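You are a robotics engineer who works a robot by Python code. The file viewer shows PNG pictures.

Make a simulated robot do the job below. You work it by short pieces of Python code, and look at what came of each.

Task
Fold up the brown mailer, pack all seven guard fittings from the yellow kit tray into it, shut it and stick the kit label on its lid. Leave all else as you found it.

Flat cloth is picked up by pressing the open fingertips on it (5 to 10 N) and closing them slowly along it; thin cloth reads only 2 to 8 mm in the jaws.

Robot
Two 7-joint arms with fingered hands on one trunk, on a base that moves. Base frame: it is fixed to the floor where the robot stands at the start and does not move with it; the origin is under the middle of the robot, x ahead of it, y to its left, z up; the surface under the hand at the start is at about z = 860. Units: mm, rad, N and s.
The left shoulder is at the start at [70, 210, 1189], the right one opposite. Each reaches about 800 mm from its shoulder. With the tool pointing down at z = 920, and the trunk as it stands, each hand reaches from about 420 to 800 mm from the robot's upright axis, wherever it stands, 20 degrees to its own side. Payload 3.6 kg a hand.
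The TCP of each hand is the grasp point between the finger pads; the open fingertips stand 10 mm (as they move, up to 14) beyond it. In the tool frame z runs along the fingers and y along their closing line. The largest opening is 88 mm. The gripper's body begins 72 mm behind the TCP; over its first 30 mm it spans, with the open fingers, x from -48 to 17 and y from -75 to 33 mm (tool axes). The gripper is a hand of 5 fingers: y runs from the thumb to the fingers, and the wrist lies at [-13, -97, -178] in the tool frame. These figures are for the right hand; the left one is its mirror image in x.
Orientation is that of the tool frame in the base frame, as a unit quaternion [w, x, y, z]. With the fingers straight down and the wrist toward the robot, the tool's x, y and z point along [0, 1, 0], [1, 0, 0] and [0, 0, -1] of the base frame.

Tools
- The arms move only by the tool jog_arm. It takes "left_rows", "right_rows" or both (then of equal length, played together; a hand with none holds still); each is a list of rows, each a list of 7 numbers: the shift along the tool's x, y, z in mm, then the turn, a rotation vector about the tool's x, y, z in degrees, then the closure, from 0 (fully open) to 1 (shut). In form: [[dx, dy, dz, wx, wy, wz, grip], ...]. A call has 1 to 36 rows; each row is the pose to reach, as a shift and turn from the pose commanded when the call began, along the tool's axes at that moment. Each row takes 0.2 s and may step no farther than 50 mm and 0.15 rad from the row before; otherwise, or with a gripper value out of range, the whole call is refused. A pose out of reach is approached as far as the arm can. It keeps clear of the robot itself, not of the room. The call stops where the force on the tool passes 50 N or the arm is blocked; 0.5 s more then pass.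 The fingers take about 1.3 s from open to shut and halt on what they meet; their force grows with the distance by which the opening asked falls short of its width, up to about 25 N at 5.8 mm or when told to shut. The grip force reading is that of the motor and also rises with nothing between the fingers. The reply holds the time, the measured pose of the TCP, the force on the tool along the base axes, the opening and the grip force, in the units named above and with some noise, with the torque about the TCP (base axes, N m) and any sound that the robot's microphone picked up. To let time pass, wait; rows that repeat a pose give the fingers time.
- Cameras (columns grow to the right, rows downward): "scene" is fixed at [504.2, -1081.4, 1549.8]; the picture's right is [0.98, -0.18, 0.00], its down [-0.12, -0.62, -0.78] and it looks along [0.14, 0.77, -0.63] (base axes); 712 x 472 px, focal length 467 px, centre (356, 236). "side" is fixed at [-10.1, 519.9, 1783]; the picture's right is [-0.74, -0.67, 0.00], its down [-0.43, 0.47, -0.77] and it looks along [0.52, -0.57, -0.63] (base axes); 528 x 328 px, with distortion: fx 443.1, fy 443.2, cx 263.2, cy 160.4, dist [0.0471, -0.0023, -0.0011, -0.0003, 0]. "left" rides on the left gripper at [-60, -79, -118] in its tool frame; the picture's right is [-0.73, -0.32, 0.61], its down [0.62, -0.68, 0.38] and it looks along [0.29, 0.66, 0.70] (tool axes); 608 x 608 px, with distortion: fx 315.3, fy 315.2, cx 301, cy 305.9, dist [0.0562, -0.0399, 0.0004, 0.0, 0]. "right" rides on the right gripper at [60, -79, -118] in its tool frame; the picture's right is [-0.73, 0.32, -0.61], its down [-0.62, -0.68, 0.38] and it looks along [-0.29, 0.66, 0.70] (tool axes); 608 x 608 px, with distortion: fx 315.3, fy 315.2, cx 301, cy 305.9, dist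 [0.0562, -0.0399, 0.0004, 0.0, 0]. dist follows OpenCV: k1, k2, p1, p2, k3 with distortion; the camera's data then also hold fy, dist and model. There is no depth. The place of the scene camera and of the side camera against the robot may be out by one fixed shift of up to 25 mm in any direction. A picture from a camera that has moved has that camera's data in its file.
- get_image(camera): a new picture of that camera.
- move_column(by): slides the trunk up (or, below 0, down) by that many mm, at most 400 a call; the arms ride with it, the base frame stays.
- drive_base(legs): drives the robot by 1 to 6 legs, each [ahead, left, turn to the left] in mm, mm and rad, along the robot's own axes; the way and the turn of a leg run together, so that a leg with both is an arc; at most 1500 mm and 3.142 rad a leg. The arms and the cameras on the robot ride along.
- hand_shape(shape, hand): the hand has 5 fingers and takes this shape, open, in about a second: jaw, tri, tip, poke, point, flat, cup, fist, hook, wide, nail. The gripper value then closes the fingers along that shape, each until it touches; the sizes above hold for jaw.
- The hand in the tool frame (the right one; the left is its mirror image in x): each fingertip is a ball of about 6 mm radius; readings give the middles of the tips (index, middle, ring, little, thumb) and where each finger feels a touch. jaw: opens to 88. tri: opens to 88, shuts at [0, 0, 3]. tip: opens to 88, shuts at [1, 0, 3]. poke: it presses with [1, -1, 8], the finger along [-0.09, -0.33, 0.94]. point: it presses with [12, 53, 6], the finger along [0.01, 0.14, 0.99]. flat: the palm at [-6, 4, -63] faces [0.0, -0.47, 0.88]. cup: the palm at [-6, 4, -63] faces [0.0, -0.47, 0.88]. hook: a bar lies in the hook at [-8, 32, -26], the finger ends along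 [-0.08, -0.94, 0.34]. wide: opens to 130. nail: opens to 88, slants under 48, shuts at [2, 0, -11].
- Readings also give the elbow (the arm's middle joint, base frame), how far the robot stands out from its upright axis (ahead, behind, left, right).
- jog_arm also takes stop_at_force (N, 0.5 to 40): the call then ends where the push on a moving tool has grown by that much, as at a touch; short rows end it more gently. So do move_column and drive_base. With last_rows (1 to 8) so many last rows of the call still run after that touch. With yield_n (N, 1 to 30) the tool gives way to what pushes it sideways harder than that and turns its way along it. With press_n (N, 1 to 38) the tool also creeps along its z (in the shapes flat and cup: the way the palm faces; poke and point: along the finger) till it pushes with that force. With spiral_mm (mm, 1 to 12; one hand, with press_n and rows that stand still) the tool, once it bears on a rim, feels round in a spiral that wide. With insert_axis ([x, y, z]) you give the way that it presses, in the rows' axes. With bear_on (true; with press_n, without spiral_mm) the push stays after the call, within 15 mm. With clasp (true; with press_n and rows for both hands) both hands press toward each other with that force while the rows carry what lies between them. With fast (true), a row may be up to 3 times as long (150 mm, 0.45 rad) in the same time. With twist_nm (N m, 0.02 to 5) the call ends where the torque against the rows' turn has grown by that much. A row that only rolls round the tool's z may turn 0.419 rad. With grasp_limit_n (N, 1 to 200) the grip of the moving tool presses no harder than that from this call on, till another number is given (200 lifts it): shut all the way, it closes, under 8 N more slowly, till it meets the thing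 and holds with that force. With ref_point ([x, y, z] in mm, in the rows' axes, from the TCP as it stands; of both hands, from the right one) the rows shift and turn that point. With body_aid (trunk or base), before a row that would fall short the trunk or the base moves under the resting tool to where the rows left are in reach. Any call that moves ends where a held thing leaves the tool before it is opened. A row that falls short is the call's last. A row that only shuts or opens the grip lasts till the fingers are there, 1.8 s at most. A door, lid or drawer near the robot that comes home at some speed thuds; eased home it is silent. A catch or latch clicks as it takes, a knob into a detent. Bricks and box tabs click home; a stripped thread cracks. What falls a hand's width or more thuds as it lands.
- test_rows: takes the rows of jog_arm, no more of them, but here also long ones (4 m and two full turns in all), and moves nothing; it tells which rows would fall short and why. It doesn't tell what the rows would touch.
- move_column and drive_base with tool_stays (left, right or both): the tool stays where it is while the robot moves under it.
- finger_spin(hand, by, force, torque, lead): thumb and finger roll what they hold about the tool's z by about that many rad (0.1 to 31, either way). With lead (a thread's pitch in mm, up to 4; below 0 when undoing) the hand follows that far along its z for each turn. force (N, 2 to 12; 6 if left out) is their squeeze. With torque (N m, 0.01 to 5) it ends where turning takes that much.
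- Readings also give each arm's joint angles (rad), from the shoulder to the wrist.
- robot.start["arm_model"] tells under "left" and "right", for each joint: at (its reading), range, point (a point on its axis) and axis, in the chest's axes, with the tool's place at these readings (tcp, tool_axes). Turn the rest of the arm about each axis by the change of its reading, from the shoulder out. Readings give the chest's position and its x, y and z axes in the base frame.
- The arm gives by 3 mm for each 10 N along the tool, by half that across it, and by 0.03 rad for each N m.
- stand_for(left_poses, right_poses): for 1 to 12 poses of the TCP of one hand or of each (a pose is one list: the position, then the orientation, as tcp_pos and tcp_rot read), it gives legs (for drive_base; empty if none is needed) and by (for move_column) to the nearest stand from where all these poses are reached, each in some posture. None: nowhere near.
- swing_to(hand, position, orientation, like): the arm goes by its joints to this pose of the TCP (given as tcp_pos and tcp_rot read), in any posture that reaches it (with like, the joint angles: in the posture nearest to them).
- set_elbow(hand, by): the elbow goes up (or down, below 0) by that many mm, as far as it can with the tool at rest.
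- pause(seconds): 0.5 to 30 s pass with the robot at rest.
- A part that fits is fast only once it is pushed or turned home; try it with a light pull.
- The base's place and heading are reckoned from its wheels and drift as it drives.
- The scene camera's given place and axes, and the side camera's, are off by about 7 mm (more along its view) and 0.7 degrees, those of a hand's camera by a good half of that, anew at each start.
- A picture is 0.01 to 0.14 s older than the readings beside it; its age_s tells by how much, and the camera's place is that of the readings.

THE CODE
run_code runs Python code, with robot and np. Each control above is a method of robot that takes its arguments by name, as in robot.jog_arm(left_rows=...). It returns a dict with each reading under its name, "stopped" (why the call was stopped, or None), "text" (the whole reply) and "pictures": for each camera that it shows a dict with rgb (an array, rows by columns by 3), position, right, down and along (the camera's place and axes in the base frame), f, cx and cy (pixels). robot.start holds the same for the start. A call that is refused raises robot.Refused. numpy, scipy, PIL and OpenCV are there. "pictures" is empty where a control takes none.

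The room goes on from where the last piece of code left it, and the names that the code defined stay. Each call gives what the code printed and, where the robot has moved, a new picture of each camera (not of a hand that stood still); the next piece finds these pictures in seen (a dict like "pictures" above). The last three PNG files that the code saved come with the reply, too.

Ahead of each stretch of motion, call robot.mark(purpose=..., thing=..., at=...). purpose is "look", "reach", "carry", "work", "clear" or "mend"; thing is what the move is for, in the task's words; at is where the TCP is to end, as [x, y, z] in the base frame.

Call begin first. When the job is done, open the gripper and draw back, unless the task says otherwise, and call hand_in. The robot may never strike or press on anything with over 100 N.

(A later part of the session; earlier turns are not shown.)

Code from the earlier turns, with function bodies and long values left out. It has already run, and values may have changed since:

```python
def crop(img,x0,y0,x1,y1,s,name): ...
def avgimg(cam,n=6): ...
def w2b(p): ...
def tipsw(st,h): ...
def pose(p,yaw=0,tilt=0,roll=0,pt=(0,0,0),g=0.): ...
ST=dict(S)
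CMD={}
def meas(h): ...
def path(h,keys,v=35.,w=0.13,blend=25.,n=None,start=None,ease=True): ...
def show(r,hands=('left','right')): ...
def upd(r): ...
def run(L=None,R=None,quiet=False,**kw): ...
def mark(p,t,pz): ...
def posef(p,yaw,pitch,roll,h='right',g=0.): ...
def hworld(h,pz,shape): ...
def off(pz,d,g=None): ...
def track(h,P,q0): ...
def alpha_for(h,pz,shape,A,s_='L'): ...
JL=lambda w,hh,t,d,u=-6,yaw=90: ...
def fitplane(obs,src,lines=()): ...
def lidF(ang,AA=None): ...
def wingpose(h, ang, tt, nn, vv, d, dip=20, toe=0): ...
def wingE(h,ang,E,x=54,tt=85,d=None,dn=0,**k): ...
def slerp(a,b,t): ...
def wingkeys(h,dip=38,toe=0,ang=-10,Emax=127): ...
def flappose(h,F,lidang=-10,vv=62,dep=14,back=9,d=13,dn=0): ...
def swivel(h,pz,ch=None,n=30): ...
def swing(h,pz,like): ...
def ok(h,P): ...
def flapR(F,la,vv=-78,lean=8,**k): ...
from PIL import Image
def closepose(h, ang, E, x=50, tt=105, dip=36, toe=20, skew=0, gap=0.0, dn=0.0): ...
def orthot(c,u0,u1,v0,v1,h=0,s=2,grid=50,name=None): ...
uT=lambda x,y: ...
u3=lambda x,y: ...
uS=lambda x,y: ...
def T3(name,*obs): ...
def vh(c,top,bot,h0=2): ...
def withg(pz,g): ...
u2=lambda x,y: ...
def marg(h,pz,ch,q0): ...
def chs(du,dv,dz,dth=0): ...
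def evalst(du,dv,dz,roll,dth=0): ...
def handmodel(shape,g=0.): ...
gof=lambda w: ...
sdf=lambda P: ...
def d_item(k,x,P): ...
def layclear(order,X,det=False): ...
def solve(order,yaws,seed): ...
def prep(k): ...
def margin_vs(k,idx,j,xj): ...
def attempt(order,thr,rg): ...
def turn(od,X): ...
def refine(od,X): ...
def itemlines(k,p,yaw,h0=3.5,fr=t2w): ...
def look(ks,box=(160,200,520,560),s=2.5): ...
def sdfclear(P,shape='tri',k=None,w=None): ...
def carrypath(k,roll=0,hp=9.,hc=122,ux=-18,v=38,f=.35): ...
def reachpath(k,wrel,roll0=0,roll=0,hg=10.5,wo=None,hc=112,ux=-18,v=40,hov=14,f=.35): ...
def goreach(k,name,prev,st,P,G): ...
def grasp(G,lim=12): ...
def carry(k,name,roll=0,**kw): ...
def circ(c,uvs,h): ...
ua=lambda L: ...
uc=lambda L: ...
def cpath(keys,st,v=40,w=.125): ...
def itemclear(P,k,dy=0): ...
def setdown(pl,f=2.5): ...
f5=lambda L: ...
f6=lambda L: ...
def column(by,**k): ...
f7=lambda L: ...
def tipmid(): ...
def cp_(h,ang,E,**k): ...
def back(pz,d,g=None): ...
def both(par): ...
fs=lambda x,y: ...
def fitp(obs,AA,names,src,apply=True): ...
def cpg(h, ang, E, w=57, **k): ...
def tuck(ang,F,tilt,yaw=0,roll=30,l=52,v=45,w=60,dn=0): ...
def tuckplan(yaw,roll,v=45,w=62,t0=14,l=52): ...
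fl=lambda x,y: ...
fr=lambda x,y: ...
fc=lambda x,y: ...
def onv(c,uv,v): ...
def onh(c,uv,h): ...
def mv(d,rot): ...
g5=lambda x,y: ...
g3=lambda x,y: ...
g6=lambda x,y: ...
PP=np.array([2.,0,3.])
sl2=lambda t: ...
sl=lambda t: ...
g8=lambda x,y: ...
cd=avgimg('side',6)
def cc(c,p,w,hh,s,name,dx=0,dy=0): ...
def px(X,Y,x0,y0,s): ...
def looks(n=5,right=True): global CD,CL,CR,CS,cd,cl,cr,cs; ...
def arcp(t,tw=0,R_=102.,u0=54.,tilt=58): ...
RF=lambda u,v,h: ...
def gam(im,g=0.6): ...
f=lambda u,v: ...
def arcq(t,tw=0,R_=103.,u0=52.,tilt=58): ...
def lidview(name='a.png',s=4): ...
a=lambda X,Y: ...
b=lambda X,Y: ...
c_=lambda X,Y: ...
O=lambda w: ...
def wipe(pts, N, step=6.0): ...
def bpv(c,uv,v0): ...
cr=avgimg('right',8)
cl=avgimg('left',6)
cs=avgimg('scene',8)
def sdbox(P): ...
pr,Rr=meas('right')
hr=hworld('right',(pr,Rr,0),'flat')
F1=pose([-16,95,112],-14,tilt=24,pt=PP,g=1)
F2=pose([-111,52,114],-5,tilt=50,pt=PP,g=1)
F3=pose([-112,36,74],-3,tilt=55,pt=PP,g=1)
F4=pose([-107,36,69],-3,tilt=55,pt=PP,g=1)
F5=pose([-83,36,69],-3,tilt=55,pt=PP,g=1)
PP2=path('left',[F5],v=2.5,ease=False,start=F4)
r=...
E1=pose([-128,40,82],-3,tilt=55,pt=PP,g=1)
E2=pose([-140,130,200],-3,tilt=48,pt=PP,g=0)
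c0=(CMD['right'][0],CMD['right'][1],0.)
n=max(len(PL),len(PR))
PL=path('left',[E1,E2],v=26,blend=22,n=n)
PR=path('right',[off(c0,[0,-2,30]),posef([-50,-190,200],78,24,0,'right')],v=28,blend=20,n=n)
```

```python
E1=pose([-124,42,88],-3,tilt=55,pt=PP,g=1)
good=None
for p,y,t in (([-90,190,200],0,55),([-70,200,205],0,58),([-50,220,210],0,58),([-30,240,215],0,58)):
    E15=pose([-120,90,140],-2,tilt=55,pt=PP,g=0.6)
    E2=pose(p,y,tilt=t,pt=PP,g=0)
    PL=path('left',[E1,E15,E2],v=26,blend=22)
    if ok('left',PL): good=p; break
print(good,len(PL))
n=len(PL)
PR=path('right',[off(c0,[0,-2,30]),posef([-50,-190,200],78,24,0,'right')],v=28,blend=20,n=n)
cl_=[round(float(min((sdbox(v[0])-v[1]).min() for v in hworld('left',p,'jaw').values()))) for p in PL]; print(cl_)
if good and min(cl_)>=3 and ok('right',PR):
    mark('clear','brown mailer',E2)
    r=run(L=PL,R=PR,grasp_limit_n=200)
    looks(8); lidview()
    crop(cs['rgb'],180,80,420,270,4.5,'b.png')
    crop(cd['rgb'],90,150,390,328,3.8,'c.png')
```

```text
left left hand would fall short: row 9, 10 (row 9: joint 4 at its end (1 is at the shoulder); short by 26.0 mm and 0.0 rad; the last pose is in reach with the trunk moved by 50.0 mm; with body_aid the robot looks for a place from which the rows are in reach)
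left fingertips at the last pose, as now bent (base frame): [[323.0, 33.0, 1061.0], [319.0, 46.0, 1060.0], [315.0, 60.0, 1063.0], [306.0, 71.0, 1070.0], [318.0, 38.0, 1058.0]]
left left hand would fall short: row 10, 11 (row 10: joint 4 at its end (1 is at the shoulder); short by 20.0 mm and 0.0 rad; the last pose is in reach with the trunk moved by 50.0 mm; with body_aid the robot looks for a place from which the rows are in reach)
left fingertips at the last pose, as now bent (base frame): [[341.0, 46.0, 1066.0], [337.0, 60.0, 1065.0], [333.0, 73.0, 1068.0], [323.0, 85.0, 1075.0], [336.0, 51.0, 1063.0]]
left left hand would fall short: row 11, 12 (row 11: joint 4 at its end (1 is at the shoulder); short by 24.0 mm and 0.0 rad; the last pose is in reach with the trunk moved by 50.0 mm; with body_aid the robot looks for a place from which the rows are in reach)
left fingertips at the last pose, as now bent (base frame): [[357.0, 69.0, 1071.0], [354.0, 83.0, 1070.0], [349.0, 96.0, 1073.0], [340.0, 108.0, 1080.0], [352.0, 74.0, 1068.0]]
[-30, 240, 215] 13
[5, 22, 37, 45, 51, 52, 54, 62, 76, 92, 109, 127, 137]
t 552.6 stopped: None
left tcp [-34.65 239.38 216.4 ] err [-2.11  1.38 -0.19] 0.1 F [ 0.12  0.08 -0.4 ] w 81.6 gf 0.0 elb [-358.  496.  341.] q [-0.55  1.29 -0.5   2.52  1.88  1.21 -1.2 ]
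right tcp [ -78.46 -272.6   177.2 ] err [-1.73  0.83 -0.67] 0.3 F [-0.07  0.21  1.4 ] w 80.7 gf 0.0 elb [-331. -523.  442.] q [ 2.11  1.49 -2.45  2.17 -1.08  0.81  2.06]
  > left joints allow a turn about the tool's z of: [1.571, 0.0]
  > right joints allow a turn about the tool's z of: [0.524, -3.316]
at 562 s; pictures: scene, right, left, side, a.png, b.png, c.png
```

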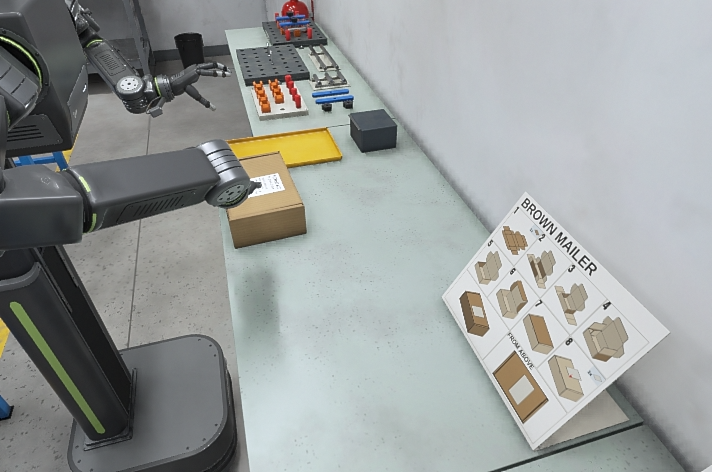

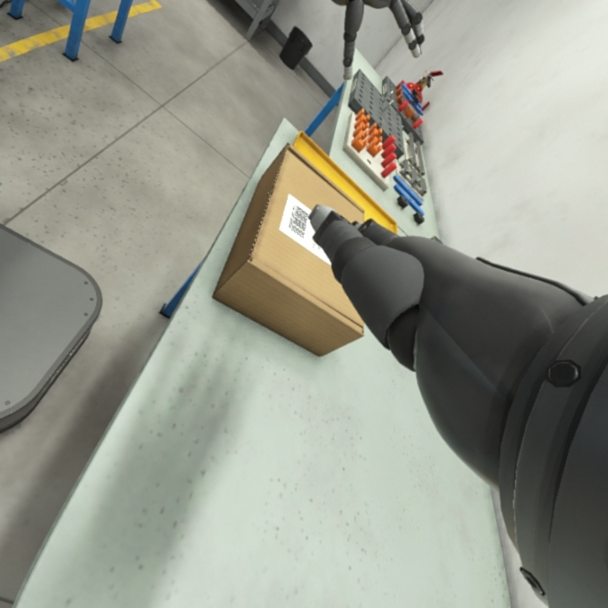

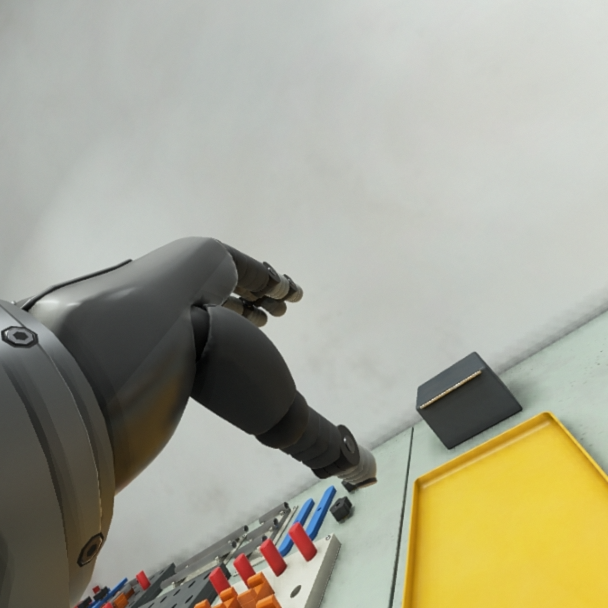

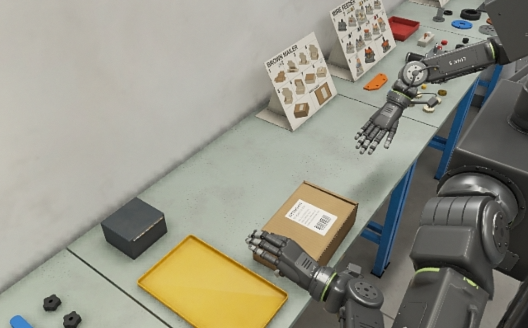

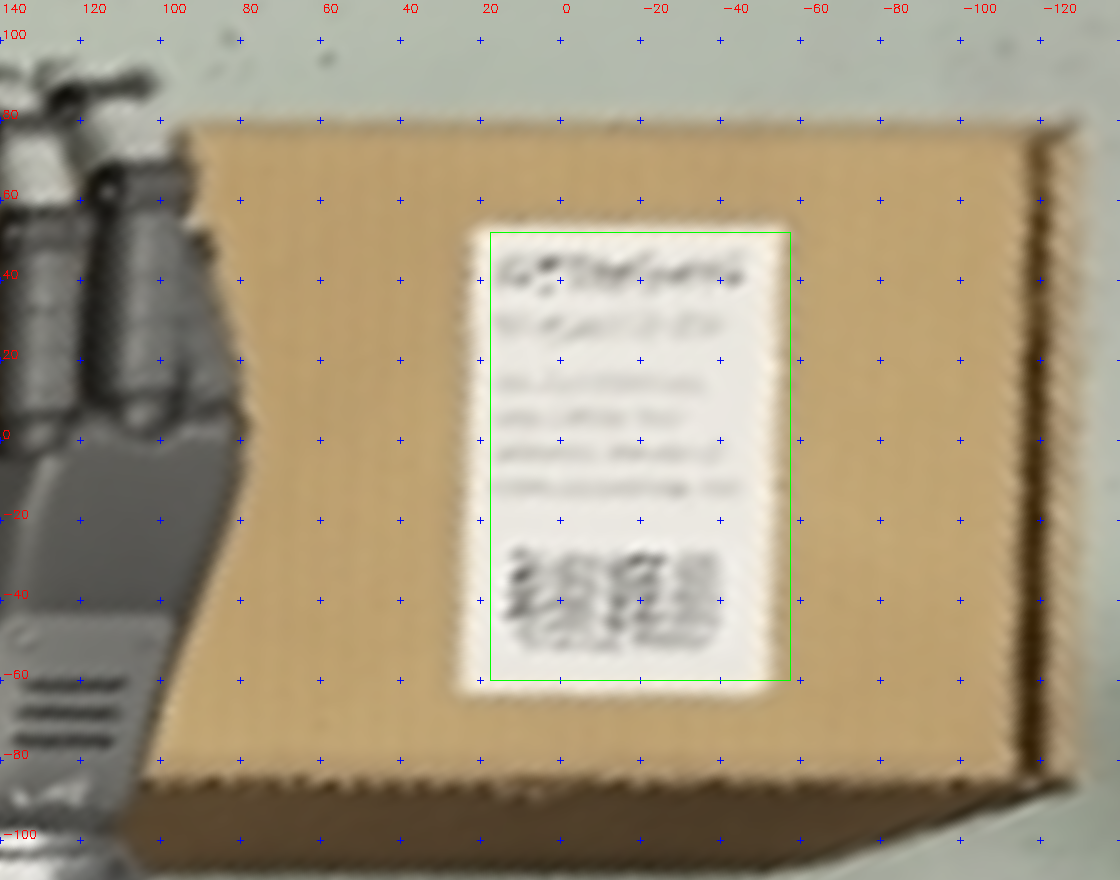

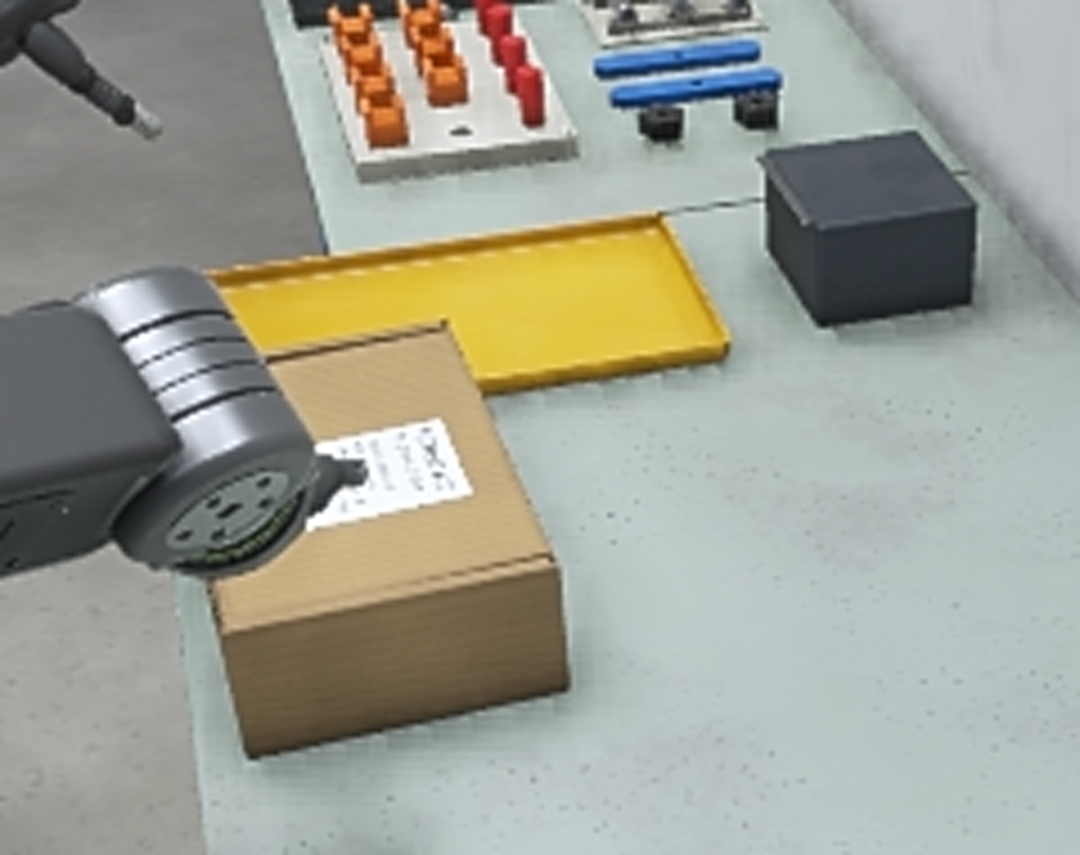

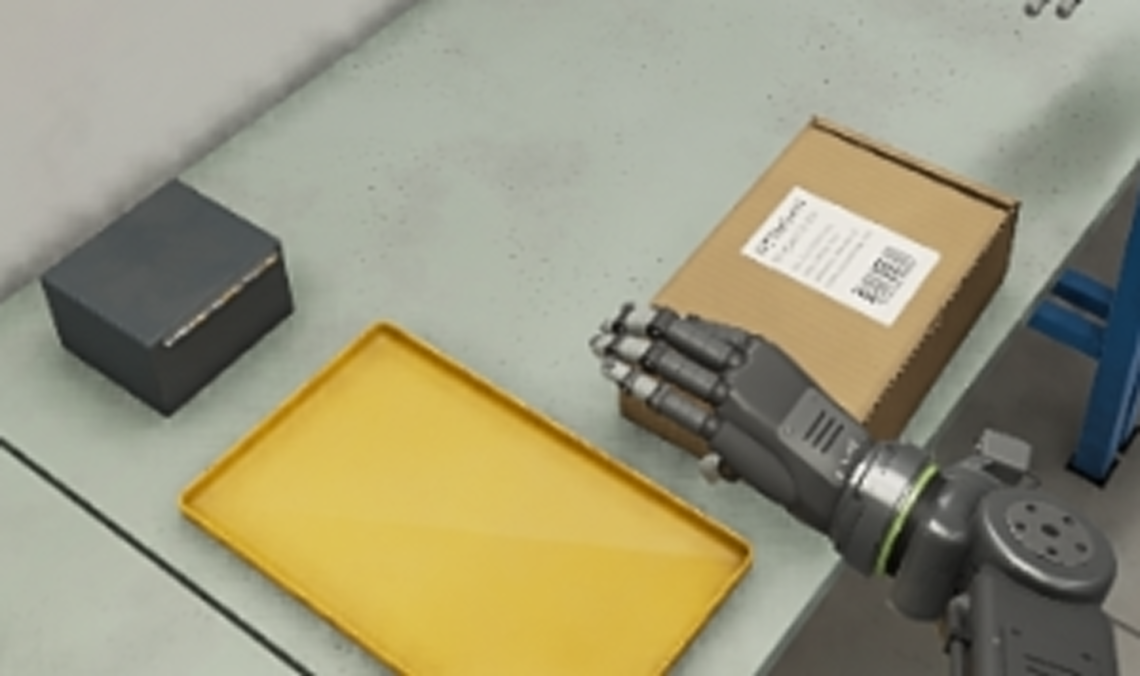

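```python
old={'side':cd['rgb'].astype(float),'right':cr['rgb'].astype(float),'scene':cs['rgb'].astype(float)}
r=robot.pause(seconds=2); upd(r); show(r)
cd2=avgimg('side',4); cr2=avgimg('right',3); cs2=avgimg('scene',4)
d=np.abs(cd2['rgb']-old['side']).mean(2); print('side diff on box',d[180:240,285:360].mean().round(2),d[180:240,285:360].max().round(1))
d2=np.abs(cs2['rgb']-old['scene']).mean(2); print('scene diff on box',d2[150:250,255:310].mean().round(2),d2[150:250,255:310].max().round(1))
crop(cr2['rgb'],190,120,410,370,4,'a.png')
crop(cd2['rgb'],240,170,380,290,7,'b.png')
s0=robot.start['pictures']
Image.fromarray(np.vstack([s0['scene']['rgb'],cs2['rgb']])).save('c.png')
```

```text
t 565.7 stopped: None
left tcp [-34.67 239.28 216.4 ] err [-2.13  1.28 -0.19] 0.2 F [ 0.44 -0.38  0.1 ] w 81.7 gf 0.0 elb [-358.  496.  341.] q [-0.55  1.29 -0.5   2.52  1.88  1.21 -1.2 ]
right tcp [ -78.46 -272.6   177.1 ] err [-1.73  0.83 -0.77] 0.3 F [-0.05  0.92 -0.5 ] w 80.7 gf 0.1 elb [-331. -523.  442.] q [ 2.11  1.49 -2.45  2.17 -1.08  0.81  2.06]
  > left_mean force: [0.07, -0.02, -0.01]
  > right_mean force: [-0.01, 0.01, 0.12]
side diff on box 0.38 1.7
scene diff on box 0.37 9.7
at 570 s; pictures: scene, side, a.png, b.png, c.png
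```

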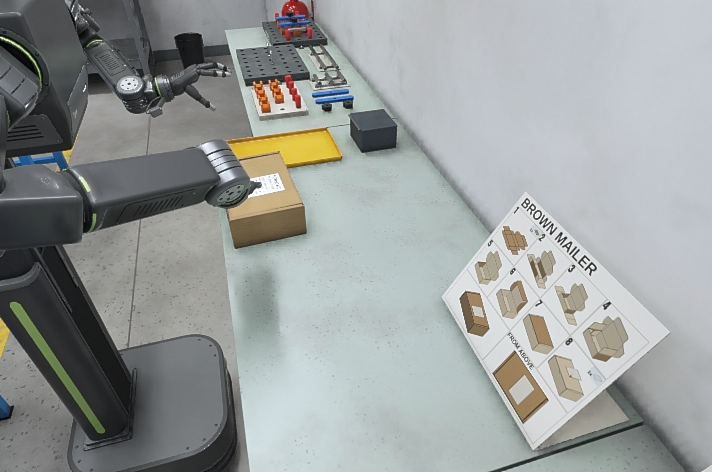

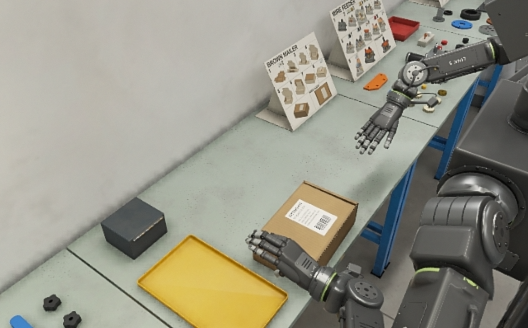

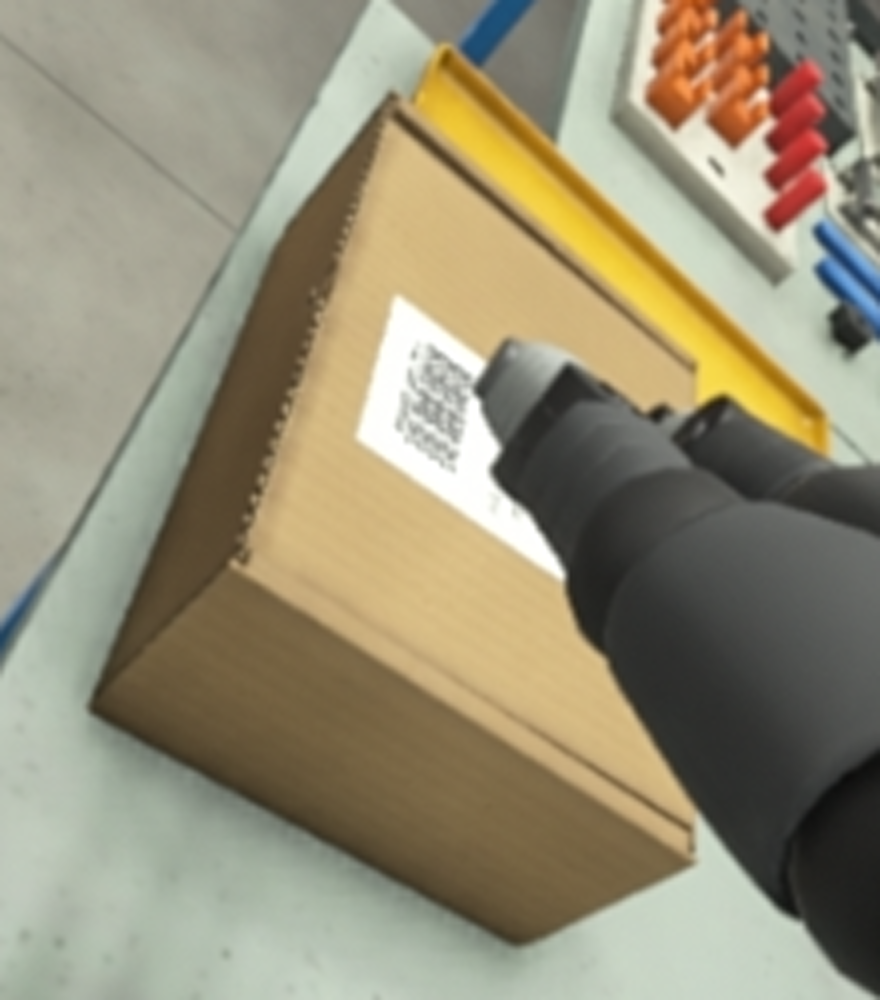

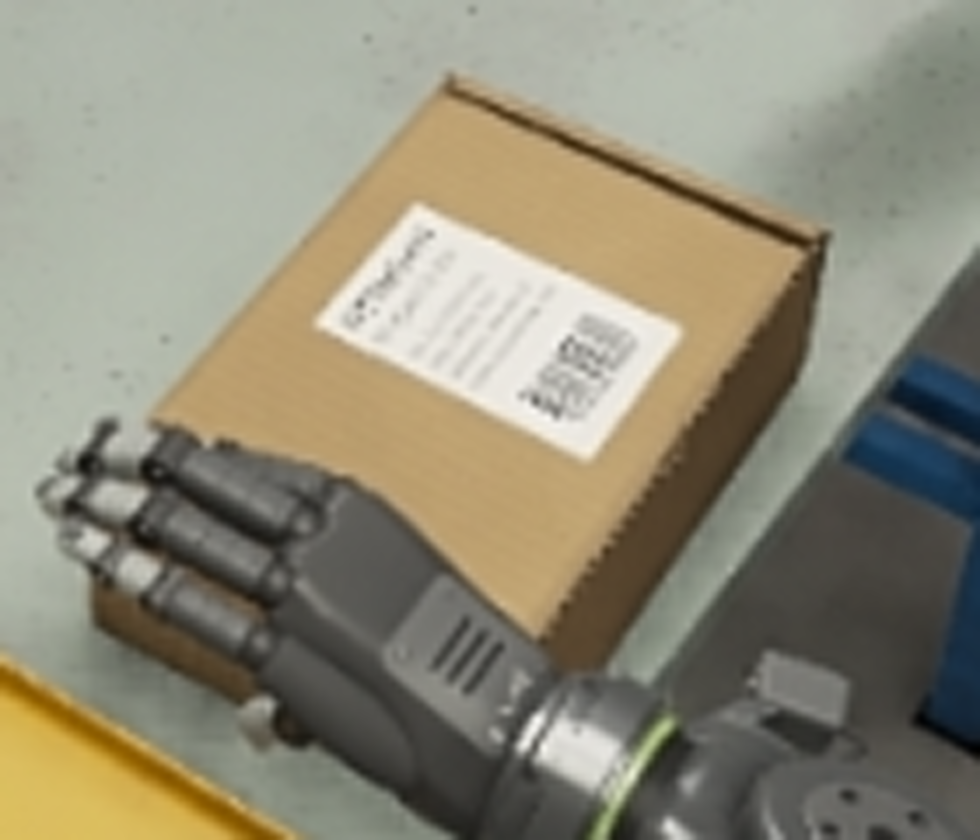

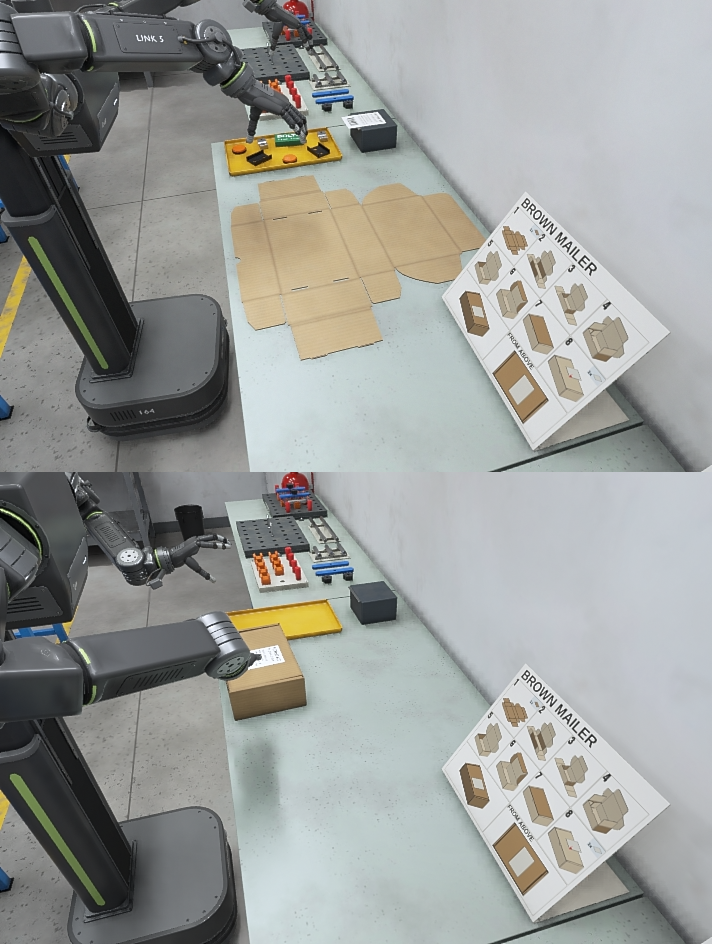

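Request:
hand_in()

```text
Handed in.
```

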